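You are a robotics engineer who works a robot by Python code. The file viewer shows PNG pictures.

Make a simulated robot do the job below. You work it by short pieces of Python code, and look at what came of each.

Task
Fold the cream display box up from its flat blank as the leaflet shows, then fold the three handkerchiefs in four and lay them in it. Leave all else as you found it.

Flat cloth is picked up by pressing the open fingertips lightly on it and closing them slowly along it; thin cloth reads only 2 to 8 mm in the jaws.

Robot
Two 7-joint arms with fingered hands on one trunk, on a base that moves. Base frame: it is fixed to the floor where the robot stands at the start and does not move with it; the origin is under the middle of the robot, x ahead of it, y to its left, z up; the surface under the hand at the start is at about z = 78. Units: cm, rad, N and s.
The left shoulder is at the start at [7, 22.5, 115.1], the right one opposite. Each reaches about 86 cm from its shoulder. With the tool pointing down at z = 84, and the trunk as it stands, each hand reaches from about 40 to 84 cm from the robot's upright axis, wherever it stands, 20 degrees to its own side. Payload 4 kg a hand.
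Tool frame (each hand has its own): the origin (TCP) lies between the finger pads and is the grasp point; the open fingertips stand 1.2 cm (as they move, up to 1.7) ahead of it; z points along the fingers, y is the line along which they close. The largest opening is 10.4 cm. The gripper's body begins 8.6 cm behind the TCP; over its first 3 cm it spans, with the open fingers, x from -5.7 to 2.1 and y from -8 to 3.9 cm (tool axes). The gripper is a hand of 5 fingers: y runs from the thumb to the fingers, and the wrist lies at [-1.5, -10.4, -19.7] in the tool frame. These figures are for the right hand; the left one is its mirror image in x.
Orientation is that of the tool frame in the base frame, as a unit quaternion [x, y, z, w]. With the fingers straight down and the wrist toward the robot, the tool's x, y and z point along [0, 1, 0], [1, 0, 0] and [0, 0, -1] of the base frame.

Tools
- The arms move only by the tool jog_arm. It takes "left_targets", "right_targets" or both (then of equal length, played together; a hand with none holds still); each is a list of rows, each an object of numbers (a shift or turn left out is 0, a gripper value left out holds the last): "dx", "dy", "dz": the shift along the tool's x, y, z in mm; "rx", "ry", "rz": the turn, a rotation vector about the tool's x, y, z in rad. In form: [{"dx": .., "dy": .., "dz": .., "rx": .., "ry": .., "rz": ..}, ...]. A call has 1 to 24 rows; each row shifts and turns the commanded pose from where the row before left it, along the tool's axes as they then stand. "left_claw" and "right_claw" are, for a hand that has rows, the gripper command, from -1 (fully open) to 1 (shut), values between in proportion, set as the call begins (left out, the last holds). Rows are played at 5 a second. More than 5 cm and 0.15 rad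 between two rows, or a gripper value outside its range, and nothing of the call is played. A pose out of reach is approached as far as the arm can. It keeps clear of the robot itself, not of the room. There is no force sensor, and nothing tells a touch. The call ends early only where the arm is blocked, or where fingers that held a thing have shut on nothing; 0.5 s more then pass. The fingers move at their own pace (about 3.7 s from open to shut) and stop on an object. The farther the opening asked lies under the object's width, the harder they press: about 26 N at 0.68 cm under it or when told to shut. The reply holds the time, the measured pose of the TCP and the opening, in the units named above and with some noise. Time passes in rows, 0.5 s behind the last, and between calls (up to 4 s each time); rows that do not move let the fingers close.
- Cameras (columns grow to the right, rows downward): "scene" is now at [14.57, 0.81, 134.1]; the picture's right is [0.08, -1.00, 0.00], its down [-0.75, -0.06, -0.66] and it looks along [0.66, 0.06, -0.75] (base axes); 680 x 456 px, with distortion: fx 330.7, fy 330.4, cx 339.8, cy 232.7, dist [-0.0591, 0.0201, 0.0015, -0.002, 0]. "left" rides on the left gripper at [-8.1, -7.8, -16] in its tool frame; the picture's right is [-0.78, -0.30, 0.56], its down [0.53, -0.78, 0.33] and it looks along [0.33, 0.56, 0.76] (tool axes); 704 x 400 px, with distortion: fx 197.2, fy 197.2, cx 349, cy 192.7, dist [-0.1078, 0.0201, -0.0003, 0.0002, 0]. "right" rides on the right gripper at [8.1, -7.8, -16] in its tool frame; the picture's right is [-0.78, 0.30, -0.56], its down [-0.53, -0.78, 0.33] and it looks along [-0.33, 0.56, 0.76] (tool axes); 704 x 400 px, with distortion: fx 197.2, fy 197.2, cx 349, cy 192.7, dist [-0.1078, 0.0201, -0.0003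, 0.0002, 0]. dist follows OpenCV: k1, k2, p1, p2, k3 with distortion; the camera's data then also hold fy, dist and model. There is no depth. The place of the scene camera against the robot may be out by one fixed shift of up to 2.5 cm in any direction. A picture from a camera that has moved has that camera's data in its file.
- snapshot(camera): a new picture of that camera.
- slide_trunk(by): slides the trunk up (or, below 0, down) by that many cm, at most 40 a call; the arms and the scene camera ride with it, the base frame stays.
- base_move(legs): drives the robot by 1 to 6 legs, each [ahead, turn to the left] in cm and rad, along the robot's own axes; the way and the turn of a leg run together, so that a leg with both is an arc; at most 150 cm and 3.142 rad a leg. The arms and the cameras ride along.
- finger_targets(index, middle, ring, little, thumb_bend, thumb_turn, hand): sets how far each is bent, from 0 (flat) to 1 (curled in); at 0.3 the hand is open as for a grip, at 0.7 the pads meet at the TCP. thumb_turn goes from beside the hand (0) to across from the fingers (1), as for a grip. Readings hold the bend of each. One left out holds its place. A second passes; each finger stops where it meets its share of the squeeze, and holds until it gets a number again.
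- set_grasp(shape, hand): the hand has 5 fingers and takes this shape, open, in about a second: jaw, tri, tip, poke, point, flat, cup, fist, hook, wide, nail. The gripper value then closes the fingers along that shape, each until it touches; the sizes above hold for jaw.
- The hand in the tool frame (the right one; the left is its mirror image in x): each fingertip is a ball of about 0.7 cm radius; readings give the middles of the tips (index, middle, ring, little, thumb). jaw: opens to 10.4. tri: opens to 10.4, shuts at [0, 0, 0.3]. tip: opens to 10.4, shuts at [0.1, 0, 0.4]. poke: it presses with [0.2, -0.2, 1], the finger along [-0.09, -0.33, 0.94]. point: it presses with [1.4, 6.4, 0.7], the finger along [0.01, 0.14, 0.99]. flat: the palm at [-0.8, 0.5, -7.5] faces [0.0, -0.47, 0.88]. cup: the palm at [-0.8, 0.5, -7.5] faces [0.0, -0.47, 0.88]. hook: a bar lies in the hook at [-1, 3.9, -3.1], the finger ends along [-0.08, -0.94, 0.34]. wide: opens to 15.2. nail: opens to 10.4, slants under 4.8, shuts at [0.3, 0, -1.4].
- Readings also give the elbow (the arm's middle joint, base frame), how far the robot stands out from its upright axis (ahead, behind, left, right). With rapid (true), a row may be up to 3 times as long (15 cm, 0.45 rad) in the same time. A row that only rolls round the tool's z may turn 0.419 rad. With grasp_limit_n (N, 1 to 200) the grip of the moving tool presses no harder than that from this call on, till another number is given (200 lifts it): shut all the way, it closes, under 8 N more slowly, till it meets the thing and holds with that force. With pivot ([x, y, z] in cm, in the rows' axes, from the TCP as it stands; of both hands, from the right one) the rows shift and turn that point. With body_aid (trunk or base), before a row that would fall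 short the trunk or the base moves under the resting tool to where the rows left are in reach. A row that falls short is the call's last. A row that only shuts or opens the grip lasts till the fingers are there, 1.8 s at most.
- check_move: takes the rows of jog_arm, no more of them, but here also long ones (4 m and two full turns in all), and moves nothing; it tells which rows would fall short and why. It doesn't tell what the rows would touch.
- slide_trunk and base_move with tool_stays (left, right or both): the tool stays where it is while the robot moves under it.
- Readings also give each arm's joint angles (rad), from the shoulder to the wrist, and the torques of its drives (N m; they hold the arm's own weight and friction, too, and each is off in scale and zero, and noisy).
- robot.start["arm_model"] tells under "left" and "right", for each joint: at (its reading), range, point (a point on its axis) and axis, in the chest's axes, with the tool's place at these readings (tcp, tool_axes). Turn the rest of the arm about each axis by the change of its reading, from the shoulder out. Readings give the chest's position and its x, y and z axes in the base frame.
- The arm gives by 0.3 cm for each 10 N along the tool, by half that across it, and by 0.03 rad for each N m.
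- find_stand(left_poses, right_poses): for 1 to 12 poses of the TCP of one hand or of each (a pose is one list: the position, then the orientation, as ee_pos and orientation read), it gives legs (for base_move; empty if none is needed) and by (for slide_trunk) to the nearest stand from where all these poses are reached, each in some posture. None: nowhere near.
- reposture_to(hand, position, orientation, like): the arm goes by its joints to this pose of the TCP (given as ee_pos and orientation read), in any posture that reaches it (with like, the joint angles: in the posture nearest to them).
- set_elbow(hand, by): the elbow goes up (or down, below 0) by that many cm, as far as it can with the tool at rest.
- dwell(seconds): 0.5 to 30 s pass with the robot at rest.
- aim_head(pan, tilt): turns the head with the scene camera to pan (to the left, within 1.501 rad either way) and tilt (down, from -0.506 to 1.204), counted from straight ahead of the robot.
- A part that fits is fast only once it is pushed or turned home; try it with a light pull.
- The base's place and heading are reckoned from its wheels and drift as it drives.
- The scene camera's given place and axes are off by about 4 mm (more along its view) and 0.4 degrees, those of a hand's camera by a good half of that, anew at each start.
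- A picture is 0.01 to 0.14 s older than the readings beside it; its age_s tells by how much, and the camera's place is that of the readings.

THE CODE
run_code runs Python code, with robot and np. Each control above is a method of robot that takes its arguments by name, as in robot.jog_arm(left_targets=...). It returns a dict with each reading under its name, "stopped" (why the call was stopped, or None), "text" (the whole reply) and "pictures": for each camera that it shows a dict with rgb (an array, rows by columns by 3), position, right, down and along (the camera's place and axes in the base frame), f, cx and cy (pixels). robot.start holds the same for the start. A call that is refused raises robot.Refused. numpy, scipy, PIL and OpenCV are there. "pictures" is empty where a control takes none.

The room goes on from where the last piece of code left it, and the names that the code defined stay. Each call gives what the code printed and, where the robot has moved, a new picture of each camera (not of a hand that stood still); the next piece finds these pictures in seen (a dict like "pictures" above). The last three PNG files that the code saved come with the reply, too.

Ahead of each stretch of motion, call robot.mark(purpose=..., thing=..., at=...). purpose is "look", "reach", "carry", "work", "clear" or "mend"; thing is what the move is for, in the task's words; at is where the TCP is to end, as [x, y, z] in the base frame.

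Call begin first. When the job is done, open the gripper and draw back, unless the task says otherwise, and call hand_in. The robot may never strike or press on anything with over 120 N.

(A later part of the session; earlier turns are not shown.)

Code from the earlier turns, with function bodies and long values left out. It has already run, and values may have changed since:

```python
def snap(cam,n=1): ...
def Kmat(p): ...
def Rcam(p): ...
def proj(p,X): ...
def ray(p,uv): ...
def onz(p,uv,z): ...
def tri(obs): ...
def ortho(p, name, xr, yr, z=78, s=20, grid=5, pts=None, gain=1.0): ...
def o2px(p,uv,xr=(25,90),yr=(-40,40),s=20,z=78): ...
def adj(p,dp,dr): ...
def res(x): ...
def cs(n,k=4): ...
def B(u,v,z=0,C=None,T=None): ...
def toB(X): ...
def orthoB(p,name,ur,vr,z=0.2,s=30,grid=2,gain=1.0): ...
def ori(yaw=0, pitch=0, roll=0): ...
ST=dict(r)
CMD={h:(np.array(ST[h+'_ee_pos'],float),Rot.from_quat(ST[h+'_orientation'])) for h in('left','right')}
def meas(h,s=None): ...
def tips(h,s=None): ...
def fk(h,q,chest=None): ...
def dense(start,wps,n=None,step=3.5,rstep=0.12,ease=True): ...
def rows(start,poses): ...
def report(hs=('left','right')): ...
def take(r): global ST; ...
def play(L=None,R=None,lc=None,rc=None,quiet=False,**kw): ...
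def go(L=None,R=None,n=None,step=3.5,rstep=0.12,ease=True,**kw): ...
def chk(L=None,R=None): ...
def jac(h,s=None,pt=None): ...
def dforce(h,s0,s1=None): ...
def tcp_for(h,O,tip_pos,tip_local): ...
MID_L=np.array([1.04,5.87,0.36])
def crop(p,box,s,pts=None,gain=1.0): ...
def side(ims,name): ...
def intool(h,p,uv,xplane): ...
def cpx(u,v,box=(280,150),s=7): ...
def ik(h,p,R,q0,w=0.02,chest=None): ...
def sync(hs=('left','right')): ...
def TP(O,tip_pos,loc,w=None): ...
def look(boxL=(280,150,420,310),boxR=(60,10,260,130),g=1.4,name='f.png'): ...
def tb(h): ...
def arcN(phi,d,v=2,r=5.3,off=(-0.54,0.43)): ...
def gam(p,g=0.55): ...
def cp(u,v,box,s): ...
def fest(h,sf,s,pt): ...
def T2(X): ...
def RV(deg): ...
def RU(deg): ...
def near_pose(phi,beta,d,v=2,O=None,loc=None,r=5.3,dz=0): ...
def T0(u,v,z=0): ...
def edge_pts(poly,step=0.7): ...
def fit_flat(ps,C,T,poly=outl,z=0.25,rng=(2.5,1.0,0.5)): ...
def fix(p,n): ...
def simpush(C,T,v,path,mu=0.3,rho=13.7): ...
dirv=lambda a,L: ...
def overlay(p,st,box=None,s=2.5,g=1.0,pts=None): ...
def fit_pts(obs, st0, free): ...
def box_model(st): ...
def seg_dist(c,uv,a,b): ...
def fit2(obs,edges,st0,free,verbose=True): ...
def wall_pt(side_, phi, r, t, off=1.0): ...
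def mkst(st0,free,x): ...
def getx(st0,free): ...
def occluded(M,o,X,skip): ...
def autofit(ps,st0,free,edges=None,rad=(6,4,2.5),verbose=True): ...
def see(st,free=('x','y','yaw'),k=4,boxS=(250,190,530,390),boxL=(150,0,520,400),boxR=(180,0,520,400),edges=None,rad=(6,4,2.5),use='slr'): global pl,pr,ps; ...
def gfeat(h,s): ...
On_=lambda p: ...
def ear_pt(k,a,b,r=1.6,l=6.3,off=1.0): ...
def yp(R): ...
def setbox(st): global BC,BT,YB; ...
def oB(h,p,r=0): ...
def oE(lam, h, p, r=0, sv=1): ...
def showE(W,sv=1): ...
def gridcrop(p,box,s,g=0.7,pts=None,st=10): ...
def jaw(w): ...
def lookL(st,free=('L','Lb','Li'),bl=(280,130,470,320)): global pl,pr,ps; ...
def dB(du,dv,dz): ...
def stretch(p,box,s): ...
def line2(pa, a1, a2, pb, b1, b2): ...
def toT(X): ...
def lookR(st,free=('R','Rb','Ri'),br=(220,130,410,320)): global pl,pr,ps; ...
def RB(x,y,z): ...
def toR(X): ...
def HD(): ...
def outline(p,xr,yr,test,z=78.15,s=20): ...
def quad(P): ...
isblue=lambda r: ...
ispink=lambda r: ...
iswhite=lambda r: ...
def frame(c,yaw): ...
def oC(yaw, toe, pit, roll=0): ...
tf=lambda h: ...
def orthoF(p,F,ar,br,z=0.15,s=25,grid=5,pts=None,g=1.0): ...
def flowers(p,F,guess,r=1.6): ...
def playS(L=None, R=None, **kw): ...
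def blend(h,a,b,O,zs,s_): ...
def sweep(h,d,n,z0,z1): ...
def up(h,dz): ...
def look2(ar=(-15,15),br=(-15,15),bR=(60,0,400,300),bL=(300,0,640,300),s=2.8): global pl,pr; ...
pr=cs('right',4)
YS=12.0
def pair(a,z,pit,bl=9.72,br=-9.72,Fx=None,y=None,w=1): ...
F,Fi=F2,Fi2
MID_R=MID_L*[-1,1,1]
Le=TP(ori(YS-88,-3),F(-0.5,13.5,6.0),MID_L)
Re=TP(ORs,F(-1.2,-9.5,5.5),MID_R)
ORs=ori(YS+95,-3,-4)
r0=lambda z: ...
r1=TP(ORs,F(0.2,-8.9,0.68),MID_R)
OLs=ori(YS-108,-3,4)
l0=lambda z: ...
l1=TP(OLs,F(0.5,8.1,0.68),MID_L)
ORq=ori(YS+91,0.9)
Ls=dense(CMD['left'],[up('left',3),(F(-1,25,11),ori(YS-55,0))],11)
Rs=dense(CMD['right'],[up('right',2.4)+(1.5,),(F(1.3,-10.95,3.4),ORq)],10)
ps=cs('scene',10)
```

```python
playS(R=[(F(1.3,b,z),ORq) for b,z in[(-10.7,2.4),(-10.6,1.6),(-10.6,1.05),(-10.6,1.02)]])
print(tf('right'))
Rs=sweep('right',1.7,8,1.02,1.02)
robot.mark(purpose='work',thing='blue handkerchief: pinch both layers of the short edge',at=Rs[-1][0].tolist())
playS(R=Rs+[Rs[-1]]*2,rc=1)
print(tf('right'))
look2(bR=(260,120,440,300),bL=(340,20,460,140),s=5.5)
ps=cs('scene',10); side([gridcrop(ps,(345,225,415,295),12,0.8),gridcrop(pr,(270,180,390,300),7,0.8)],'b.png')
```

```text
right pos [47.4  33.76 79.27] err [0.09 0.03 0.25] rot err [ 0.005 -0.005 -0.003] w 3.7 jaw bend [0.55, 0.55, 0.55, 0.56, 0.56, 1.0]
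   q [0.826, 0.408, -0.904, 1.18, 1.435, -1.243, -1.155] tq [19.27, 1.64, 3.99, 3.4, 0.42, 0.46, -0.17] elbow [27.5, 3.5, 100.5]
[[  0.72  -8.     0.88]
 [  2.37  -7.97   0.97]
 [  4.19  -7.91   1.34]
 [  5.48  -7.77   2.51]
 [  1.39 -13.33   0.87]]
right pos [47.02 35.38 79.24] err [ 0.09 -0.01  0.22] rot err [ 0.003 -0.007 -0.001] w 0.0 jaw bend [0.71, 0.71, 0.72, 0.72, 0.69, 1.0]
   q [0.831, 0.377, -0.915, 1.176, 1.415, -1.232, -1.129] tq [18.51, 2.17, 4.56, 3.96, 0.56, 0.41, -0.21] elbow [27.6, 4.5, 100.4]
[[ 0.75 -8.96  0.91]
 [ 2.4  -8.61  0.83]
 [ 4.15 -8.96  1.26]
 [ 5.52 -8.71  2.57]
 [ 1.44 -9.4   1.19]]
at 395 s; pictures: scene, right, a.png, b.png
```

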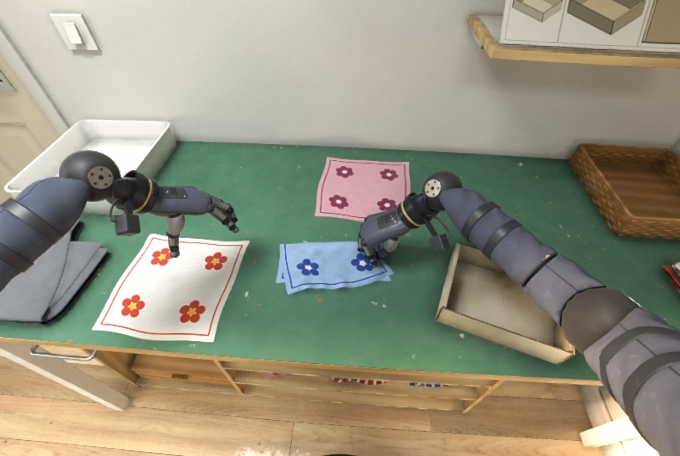

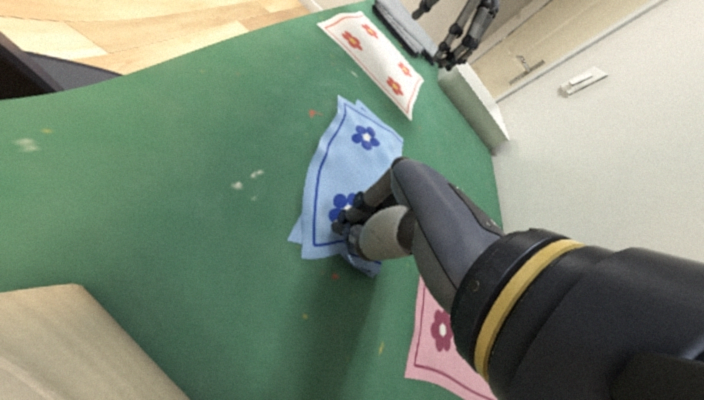

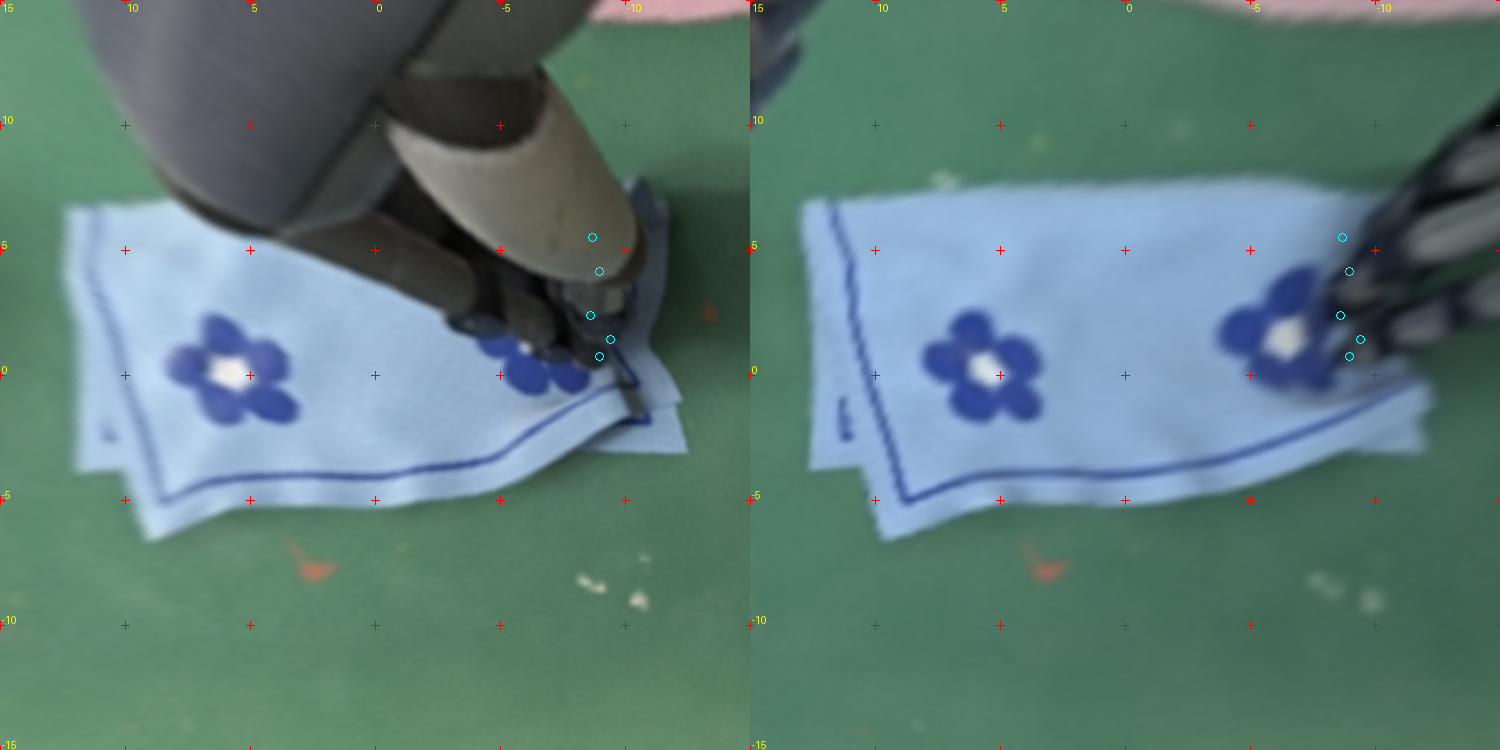

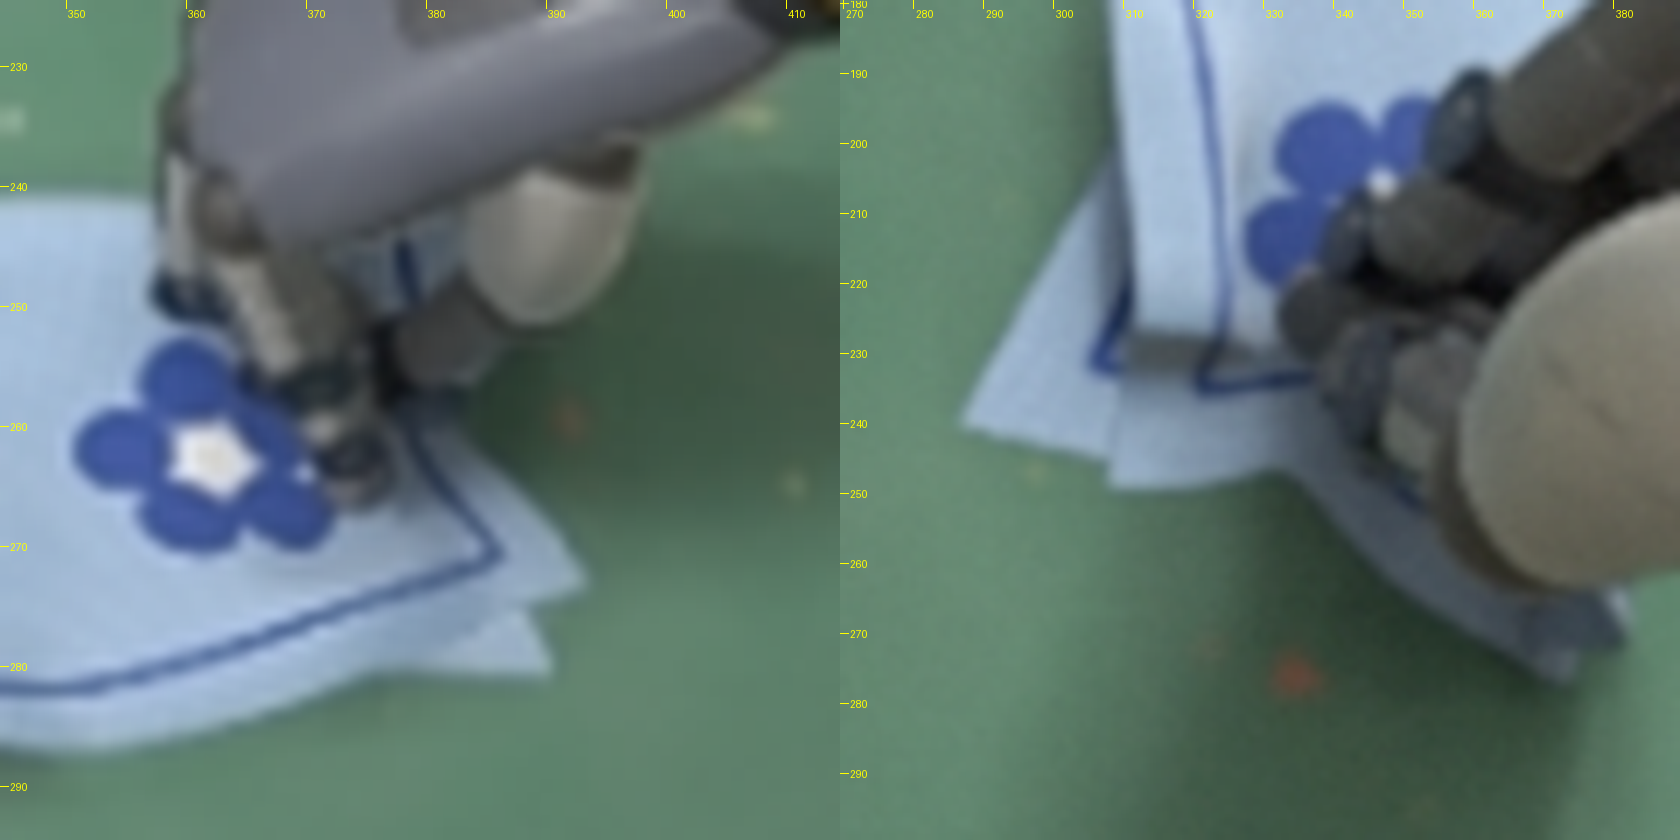

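```python
robot.mark(purpose='work',thing='blue handkerchief: lift the short edge for the second fold',at=F(1.3,-7.6,4.0).tolist())
playS(R=dense(CMD['right'],[(F(1.3,-7.8,4.0),ORq)],5))
print(tf('right'),ST['right_fingertips'])
look2(bR=(260,120,440,300),bL=(340,20,460,140),s=5.5)
ps=cs('scene',10); side([gridcrop(ps,(345,225,415,295),12,0.8),gridcrop(pr,(270,160,400,290),6.5,0.8)],'b.png')
```

```text
right pos [46.78 36.49 82.15] err [0.05 0.02 0.15] rot err [ 0.004  0.001 -0.001] w 0.0 jaw bend [0.71, 0.72, 0.71, 0.71, 0.74, 1.0]
   q [0.864, 0.374, -0.909, 1.227, 1.412, -1.274, -1.054] tq [20.89, 2.08, 5.4, 4.35, 0.58, 0.41, -0.13] elbow [28.3, 4.8, 101.2]
[[ 0.52 -7.47  3.73]
 [ 2.59 -7.66  3.78]
 [ 4.2  -7.46  4.14]
 [ 5.51 -7.21  5.33]
 [ 1.45 -7.89  4.24]] [[0.82, 0.33, 0.43], [-1.24, 0.1, 0.37], [-2.85, 0.28, 0.02], [-4.17, 0.54, -1.17], [-0.1, -0.1, -0.09]]
at 398 s; pictures: scene, right, a.png, b.png
```

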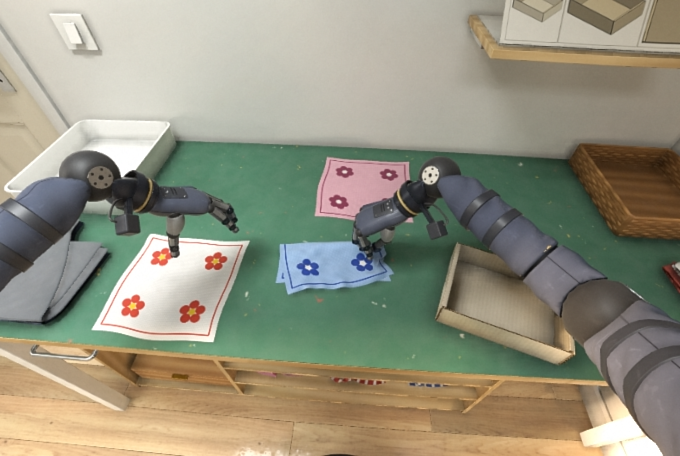

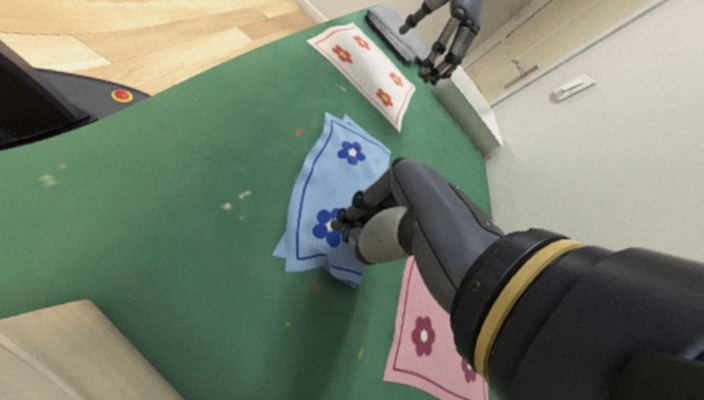

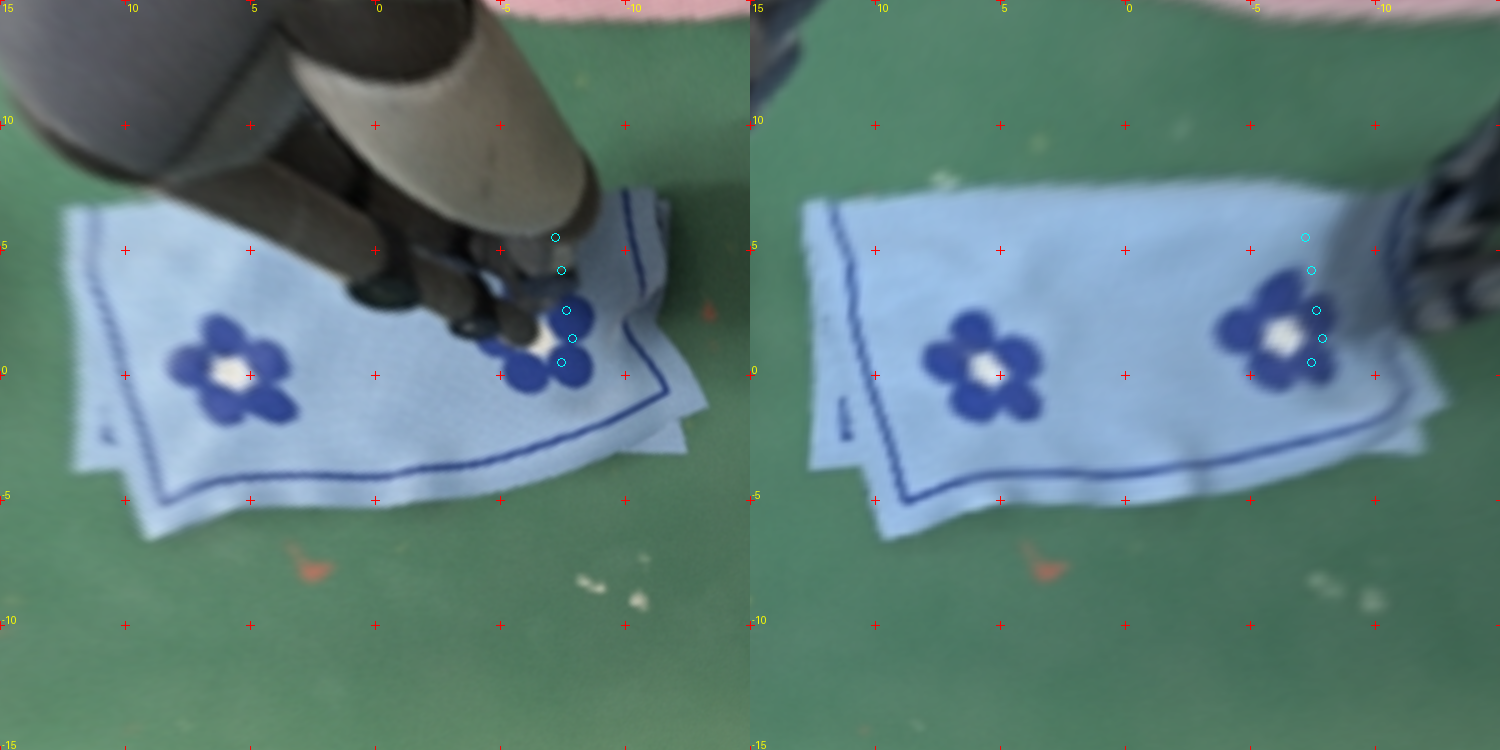

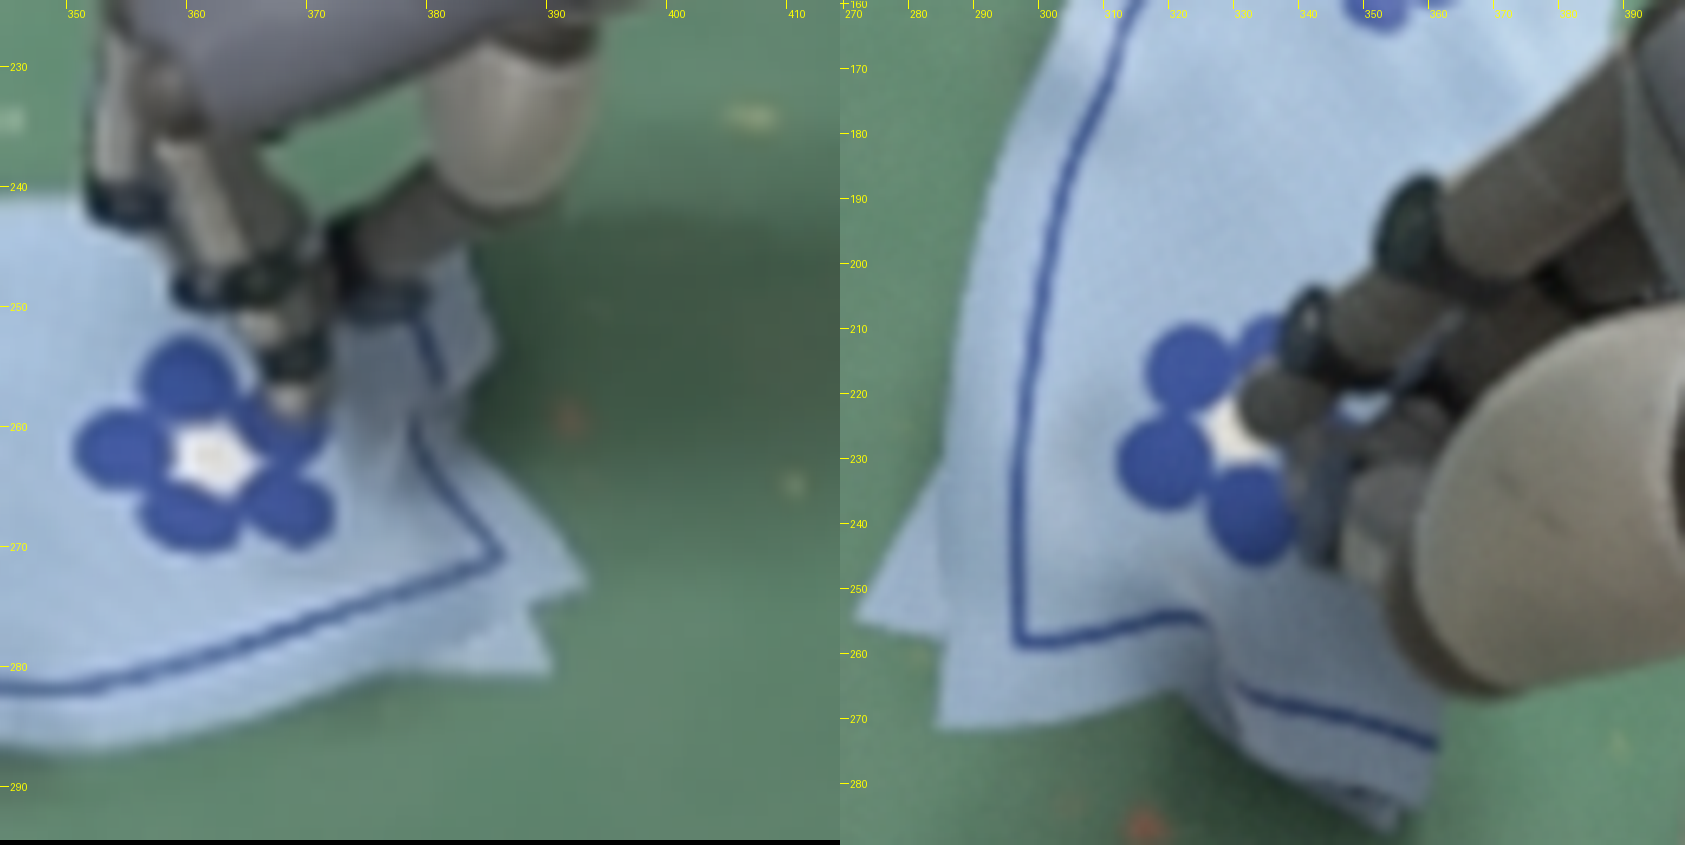

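```python
robot.mark(purpose='mend',thing='blue handkerchief: refold with the lower layer showing',at=F(-1,-8.5,4).tolist())
take(robot.set_grasp(shape='tri',hand='right')); print(ST['right_fingertips'],ST['right_bend'],ST['right_width'])
take(robot.set_grasp(shape='tri',hand='left')); print(ST['left_fingertips'],ST['left_bend'],ST['left_width'])
report()
look2(bR=(260,120,440,300),bL=(300,20,480,200),s=5)
ps=cs('scene',10); orthoF(ps,F,(-10,12),(-17,17),s=40).save('c.png')
```

```text
[[1.26, 5.5, 0.4], [-0.97, 5.33, 0.66], [-2.43, -0.83, -5.31], [-3.62, -0.87, -5.91], [-0.29, -6.05, 0.05]] [0.32, 0.34, 0.94, 0.94, 0.35, 0.9] 9.59
[[-0.91, 5.82, 0.3], [0.94, 5.94, 0.42], [2.57, -0.74, -5.07], [3.58, -0.92, -5.48], [-0.02, -6.01, 0.13]] [0.31, 0.3, 0.92, 0.92, 0.35, 0.97] 9.56
left pos [37.62 68.12 89.07] err [-0.04  0.04  0.07] rot err [-0.001  0.002 -0.001] w 9.56 tri bend [0.31, 0.3, 0.92, 0.92, 0.35, 0.97]
   q [0.684, 0.965, -0.705, 1.676, 1.438, -1.119, -0.541] tq [12.24, 7.87, 7.56, 3.5, 0.46, 0.69, 0.11] elbow [0.8, 82.8, 106.1]
right pos [46.79 36.47 82.16] err [ 0.06 -0.    0.16] rot err [ 0.002  0.    -0.001] w 9.69 tri bend [0.29, 0.3, 0.95, 0.96, 0.35, 0.97]
   q [0.864, 0.374, -0.909, 1.227, 1.412, -1.274, -1.054] tq [20.2, 1.76, 5.25, 3.88, 0.55, 0.45, -0.11] elbow [28.3, 4.8, 101.2]
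at 402 s; pictures: scene, right, a.png, b.png, c.png
```

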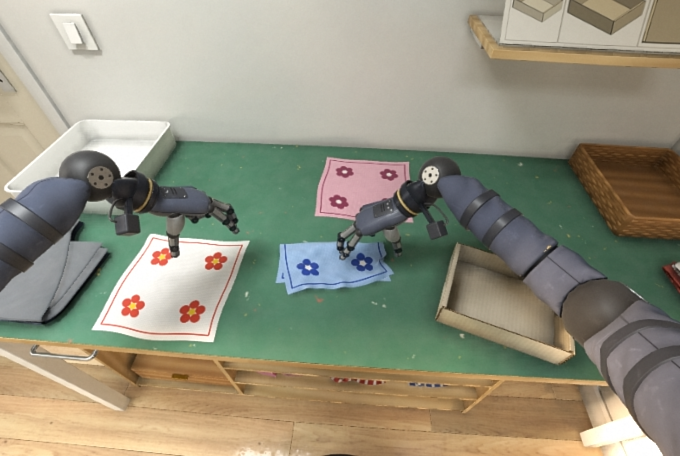

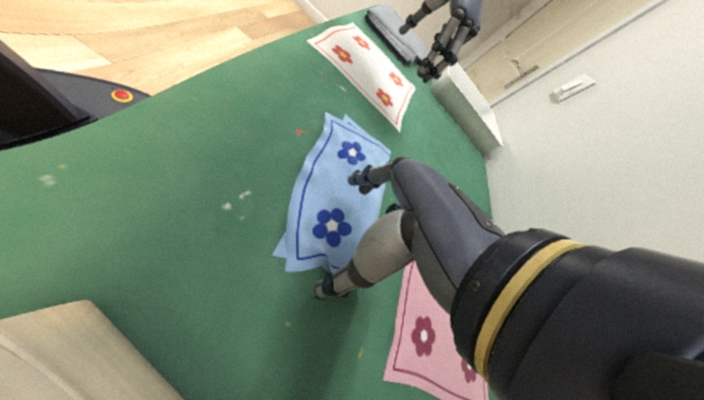

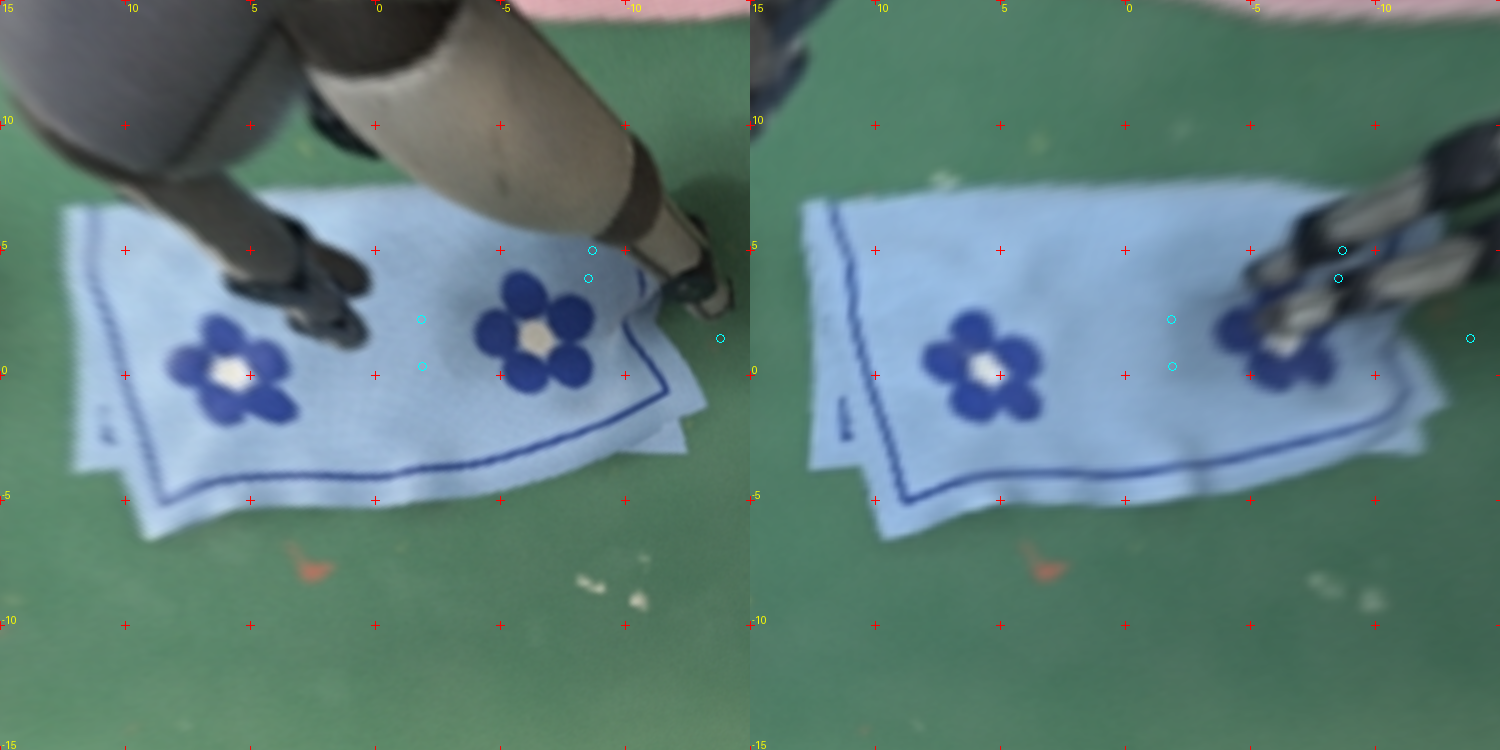

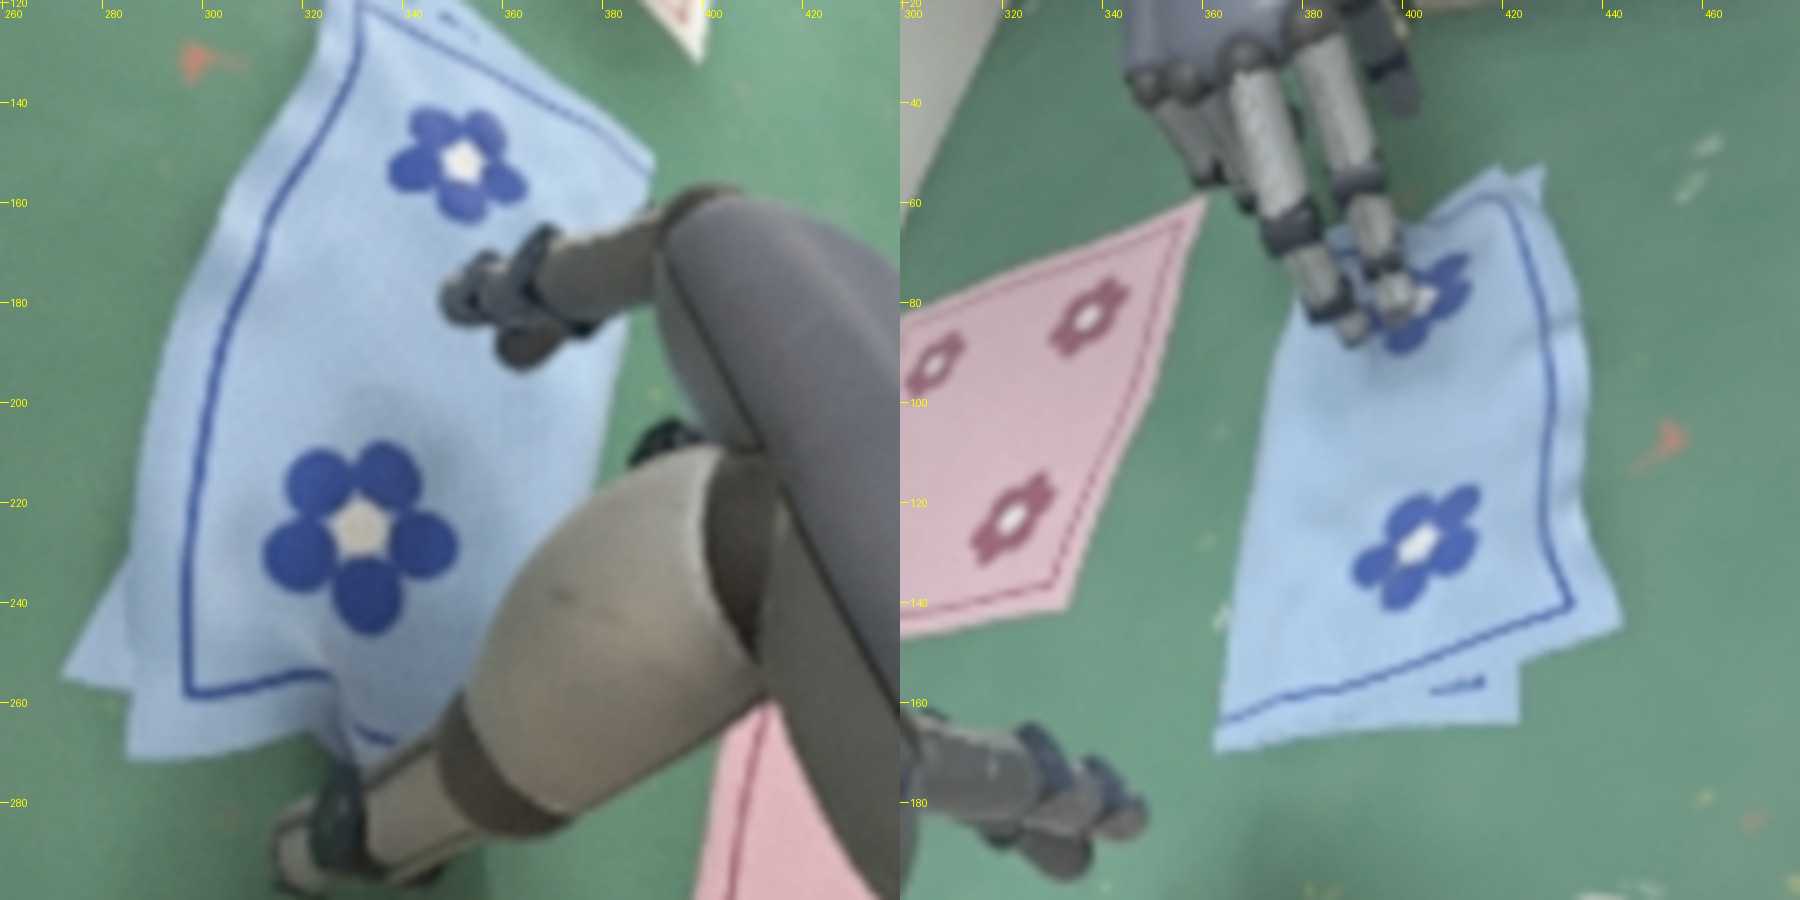

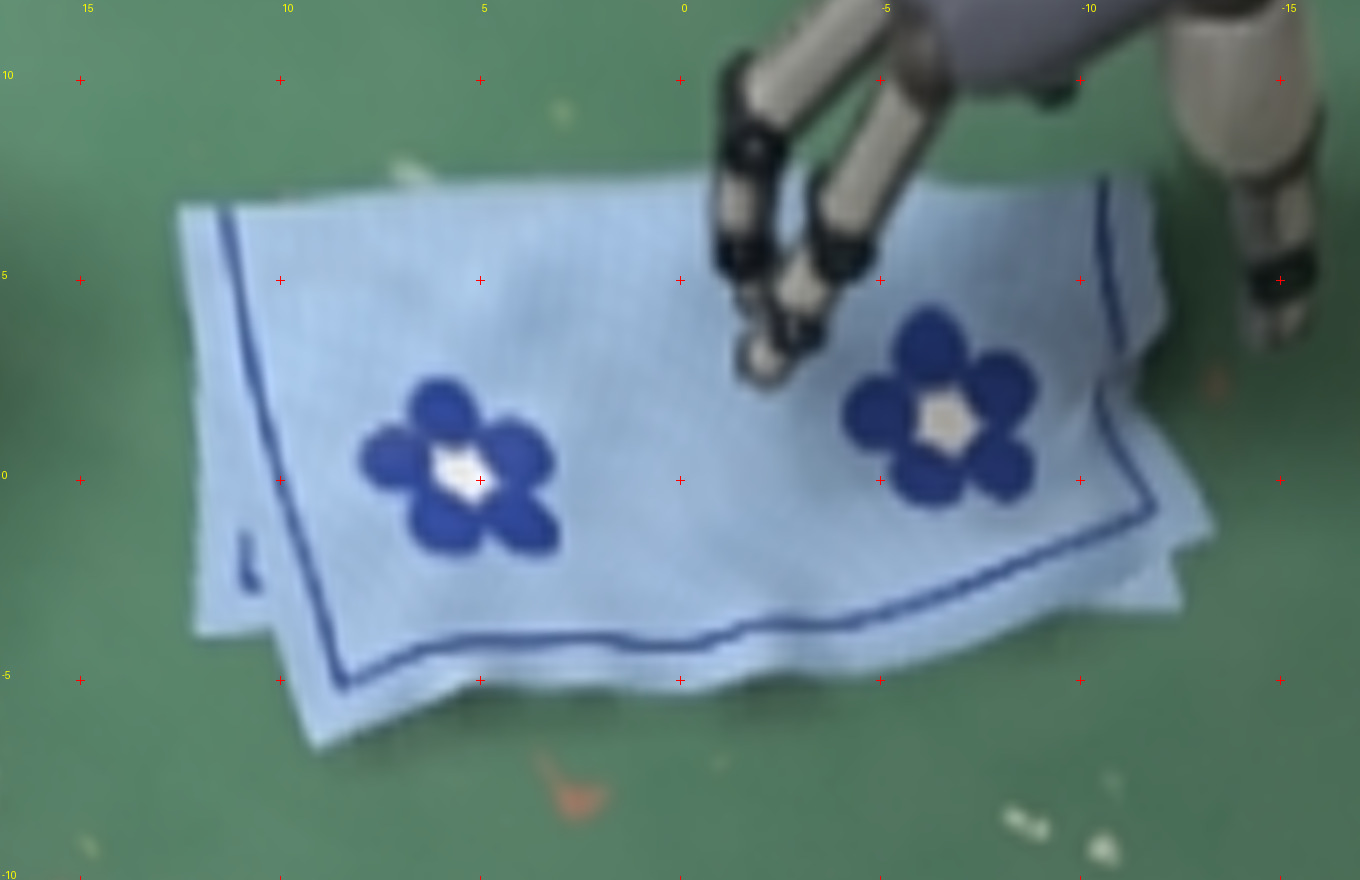

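```python
FM=np.array([0,5.88,0.36])
OLs=ori(YS-20,-3,3); ORs=ori(YS+20,-3,-3)
l0=lambda z:TP(OLs,F(-2.5,7.5,z),FM); r0=lambda z:TP(ORs,F(-0.4,-9.3,z),FM)
l1=TP(OLs,F(-5.7,9.4,0.68),FM); r1=TP(ORs,F(-6.5,-8.8,0.68),FM)
print(chk(L=[l0(3),l0(0.7),l1],R=[r0(3),r0(0.7),r1])['text'][:80])
robot.mark(purpose='mend',thing='blue handkerchief: draw the top layer back from the fold',at=r1[0].tolist())
Ls=dense(CMD['left'],[l0(3.0)],11)+[l0(1.7),l0(1.0),l0(0.68),l0(0.68)]+dense(l0(0.68),[l1],8)
Rs=dense(CMD['right'],[(F(-1.5,-10,5.0),ori(YS+62,-1)),r0(3.0)],11)+[r0(1.7),r0(1.0),r0(0.68),r0(0.68)]+dense(r0(0.68),[r1],8)
playS(L=Ls,R=Rs)
print(tf('left'),tf('right'))
look2(bR=(100,20,460,340),bL=(240,20,600,340),s=2.6)
```

```text
every row is in reach
left fingertips at the last pose, as now bent (base frame)
left pos [30.49 52.7  79.51] err [-0.02  0.06  0.16] rot err [0.004 0.002 0.002] w 9.56 tri bend [0.31, 0.3, 0.95, 0.96, 0.35, 0.97]
   q [0.38, 0.705, -0.913, 2.101, 0.319, -1.285, 0.693] tq [7.93, 4.94, 4.97, 5.18, -0.06, 0.13, 0.12] elbow [-0.8, 76.1, 96.8]
right pos [34.36 30.8  79.43] err [0.02 0.01 0.08] rot err [ 0.    -0.007 -0.002] w 9.69 tri bend [0.29, 0.3, 0.95, 0.96, 0.35, 0.97]
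   q [0.372, 0.565, -0.941, 2.086, 0.218, -1.372, 0.702] tq [11.44, 3.63, 3.63, 5.15, -0.6, 0.56, -0.18] elbow [16.7, -3.5, 94.3]
[[ -6.07   8.64   0.84]
 [ -5.33  10.35   0.82]
 [-10.83  13.64   7.17]
 [-10.59  14.83   7.82]
 [-16.87  13.48   1.71]] [[ -6.71  -7.93   0.83]
 [ -6.17  -9.46   0.85]
 [-11.63 -12.98   7.1 ]
 [-11.38 -14.02   7.79]
 [-17.62 -12.83   1.58]]
at 409 s; pictures: scene, right, left, a.png, b.png
```

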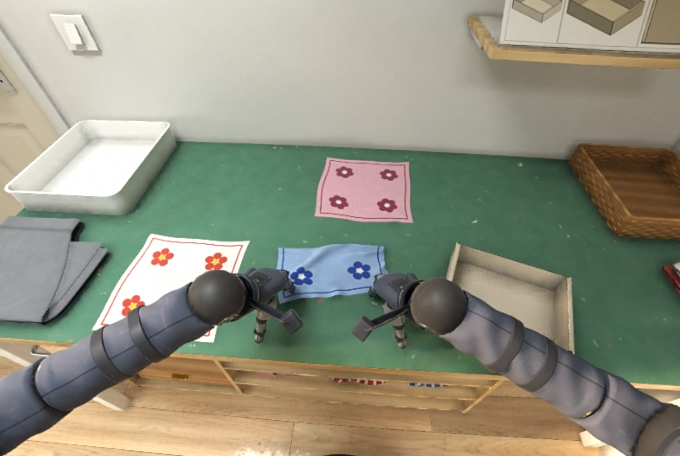

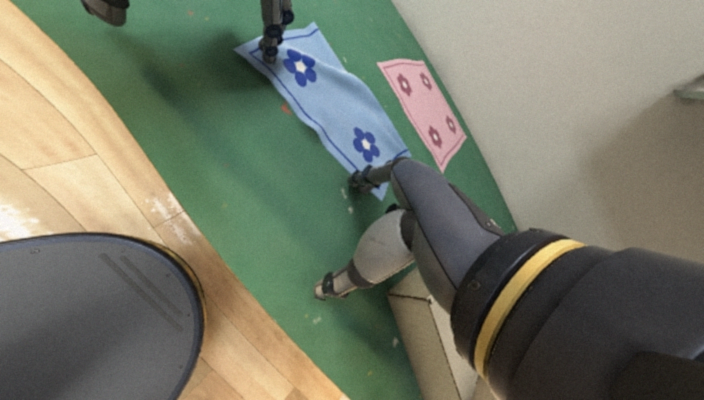

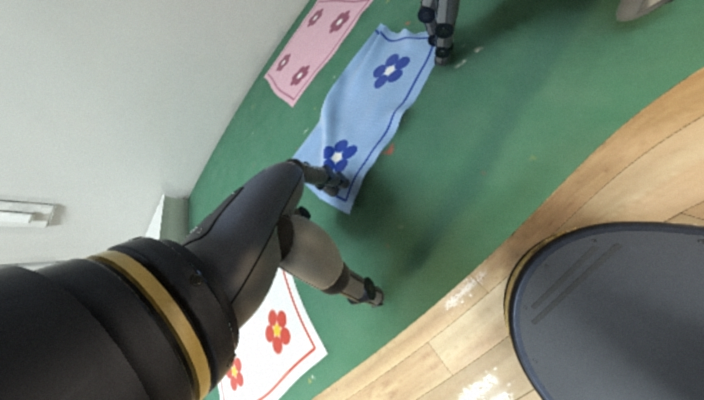

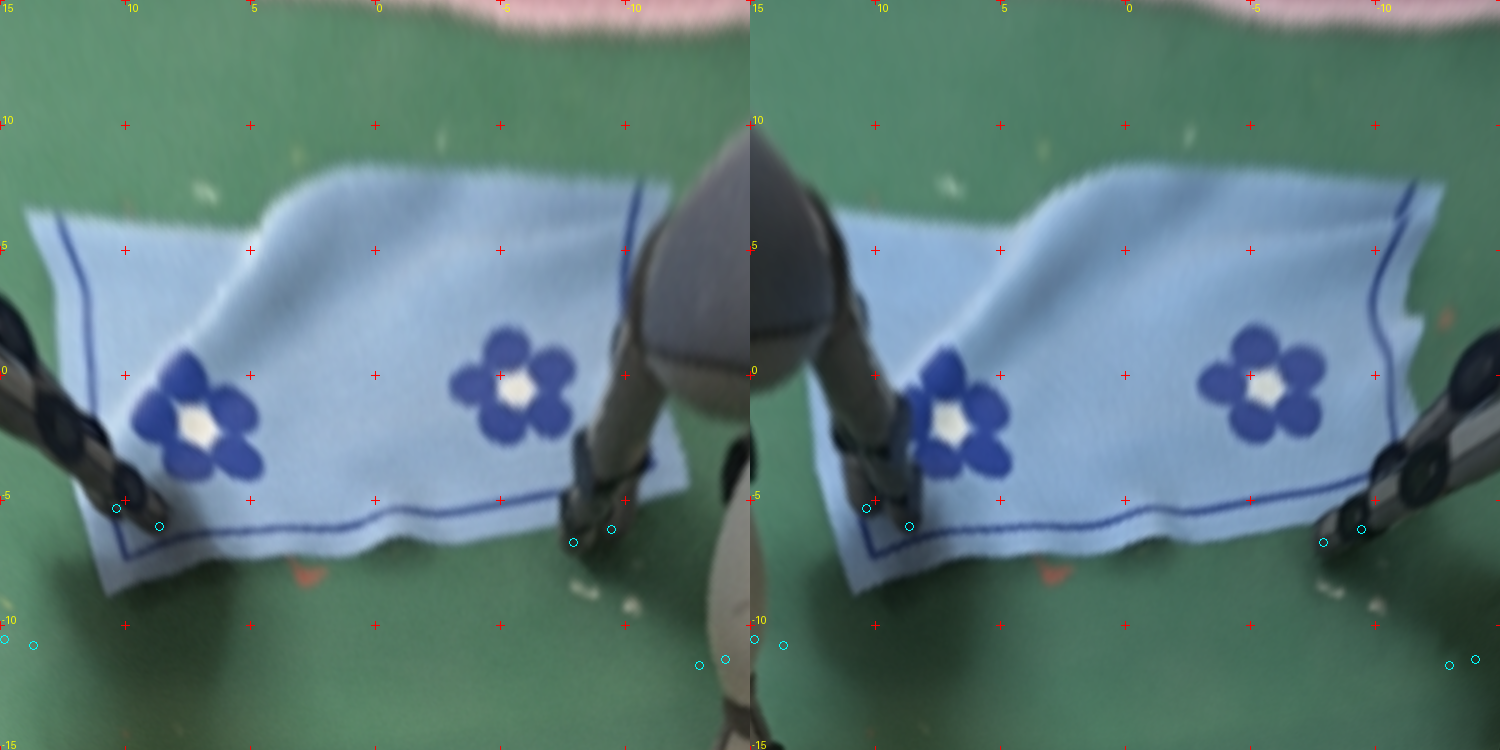

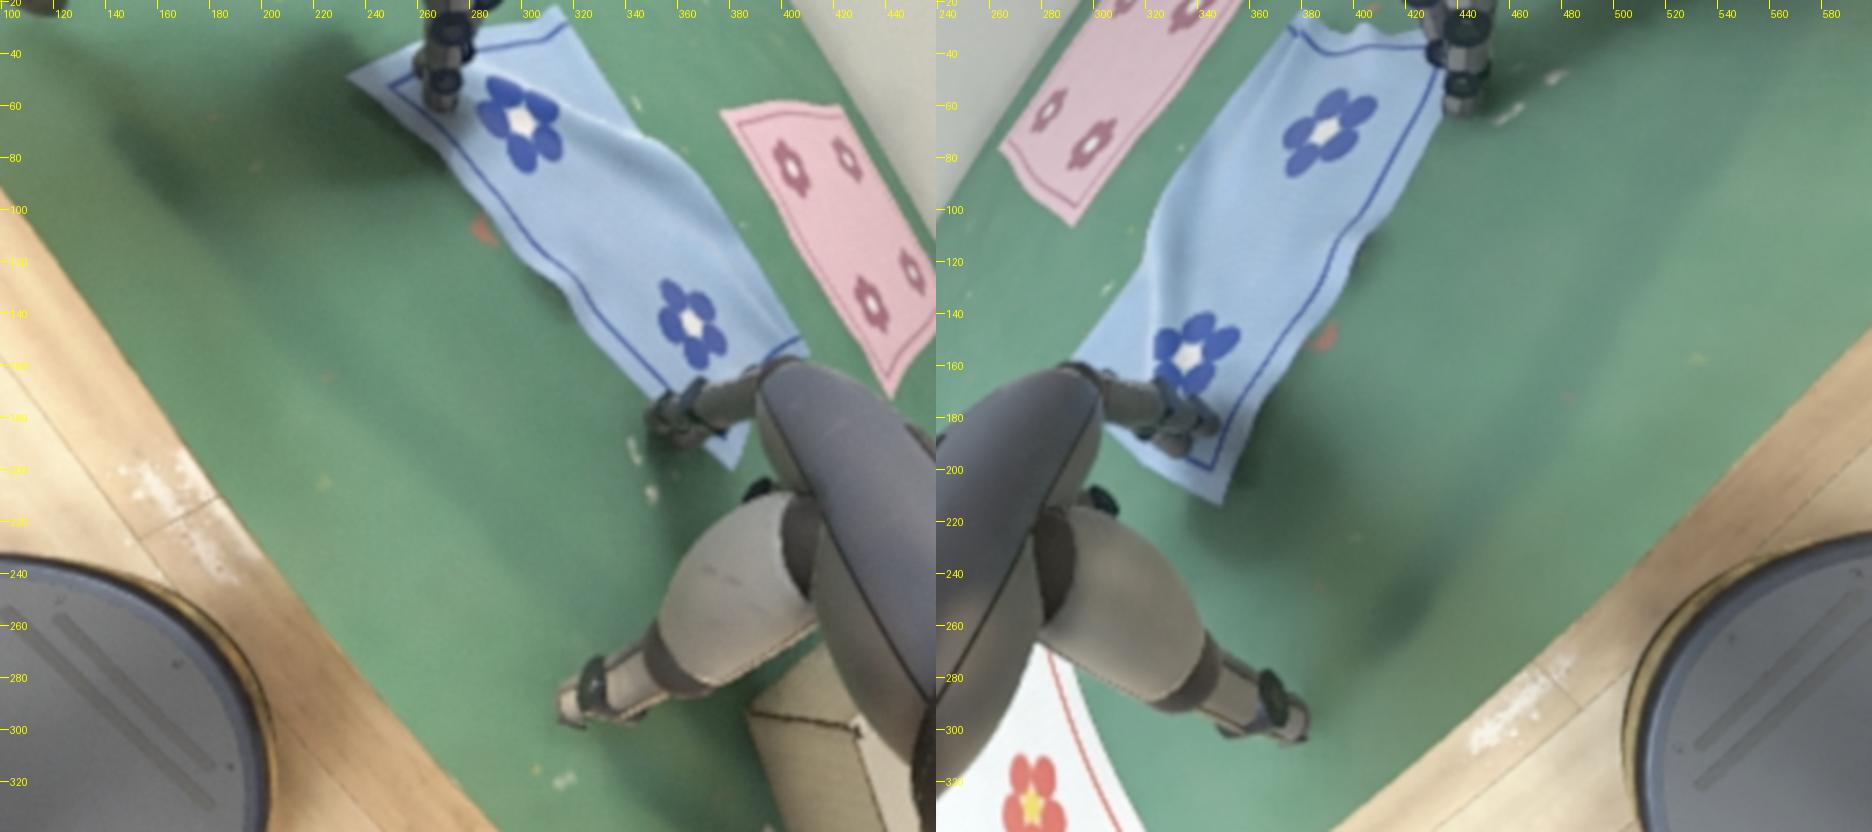

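```python
W0=4.0
OLc=ori(YS-5,0.8,2); ORc=ori(YS+11,0.8,-2)
aL,bL,aR,bR=-3.5,9.75,-1.35,-9.9
print(chk(L=[(F(aL,bL,3),OLc),(F(aL+1.6,bL,1),OLc)],R=[(F(aR,bR,3),ORc),(F(aR+1.6,bR+.3,1),ORc)])['text'][:80])
robot.mark(purpose='mend',thing='blue handkerchief: pinch the top layer by its corners',at=F(aL,bL,1.05).tolist())
zs=[2.3,3.2,3.6,3.7,3.7,3.7,3.7,3.7,3.5,2.9,2.1,1.5,1.05]; s_=np.clip((np.arange(13)-0.5)/8,0,1); s_=s_*s_*(3-2*s_)
playS(L=blend('left',aL,bL,OLc,zs,s_),R=blend('right',aR,bR,ORc,zs,s_),lc=1-W0/5.2,rc=1-W0/5.2)
print(tf('left'),tf('right'))
pr0=cs('right',4);pl0=cs('left',4)
Ls=sweep('left',1.6,8,1.05,1.05); Rs=sweep('right',1.6,8,1.05,1.05)
playS(L=Ls+[Ls[-1]]*2,R=Rs+[Rs[-1]]*2,lc=1,rc=1)
print(tf('left'),tf('right'))
look2(bR=(100,20,400,300),bL=(320,20,620,300),s=3.1)
side([gridcrop(pr0,(100,20,400,300),3.1),gridcrop(pl0,(320,20,620,300),3.1)],'c.png')
```

```text
every row is in reach
left fingertips at the last pose, as now bent (base frame)
left pos [38.34 52.69 79.25] err [-0.05  0.05  0.2 ] rot err [ 0.002  0.002 -0.004] w 4.05 tri bend [0.55, 0.55, 0.95, 0.96, 0.53, 1.0]
   q [0.468, 0.513, -0.885, 1.873, 0.176, -1.333, 0.846] tq [9.19, 1.9, 4.52, 5.01, -0.32, 0.4, 0.16] elbow [3.8, 71.6, 94.8]
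right pos [44.59 33.87 79.29] err [0.01 0.   0.24] rot err [-0.002 -0.002  0.   ] w 3.94 tri bend [0.54, 0.54, 0.95, 0.96, 0.55, 1.0]
   q [0.506, 0.401, -0.871, 1.763, 0.194, -1.288, 0.709] tq [14.49, 1.64, 3.72, 5.1, -0.41, 0.53, -0.18] elbow [20.1, 2.1, 94.2]
[[-1.12  8.71  0.8 ]
 [-0.8  10.54  0.92]
 [-4.08 12.16  6.83]
 [-4.06 13.24  7.58]
 [-6.32 10.07  0.88]] [[  1.09  -8.52   0.95]
 [  1.54 -10.29   0.99]
 [ -1.65 -12.3    6.88]
 [ -1.55 -13.43   7.6 ]
 [ -4.06 -10.38   0.96]]
left pos [39.91 52.87 79.25] err [-0.07  0.03  0.2 ] rot err [ 0.005  0.005 -0.003] w 0.0 tri bend [0.7, 0.72, 0.97, 0.98, 0.7, 1.0]
   q [0.497, 0.489, -0.88, 1.815, 0.192, -1.316, 0.824] tq [10.38, 2.34, 4.77, 5.05, -0.39, 0.56, 0.08] elbow [4.8, 71.1, 95.0]
right pos [46.03 34.45 79.24] err [-0.02 -0.04  0.19] rot err [-0.002 -0.002  0.   ] w 0.0 tri bend [0.71, 0.73, 0.98, 0.99, 0.63, 1.0]
   q [0.545, 0.386, -0.881, 1.703, 0.213, -1.265, 0.703] tq [15.87, 1.32, 4.31, 5.02, -0.81, 0.63, -0.18] elbow [21.1, 2.9, 94.7]
[[-1.99  8.78  0.9 ]
 [-2.12 10.54  1.  ]
 [-2.58 12.    7.29]
 [-2.54 13.08  7.87]
 [-2.25  9.56  0.91]] [[-4.000e-02 -8.790e+00  9.300e-01]
 [-1.000e-02 -1.060e+01  1.160e+00]
 [-1.600e-01 -1.214e+01  7.380e+00]
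 [-7.000e-02 -1.312e+01  7.990e+00]
 [-1.170e+00 -9.700e+00  9.900e-01]]
at 417 s; pictures: scene, right, left, a.png, b.png, c.png
```

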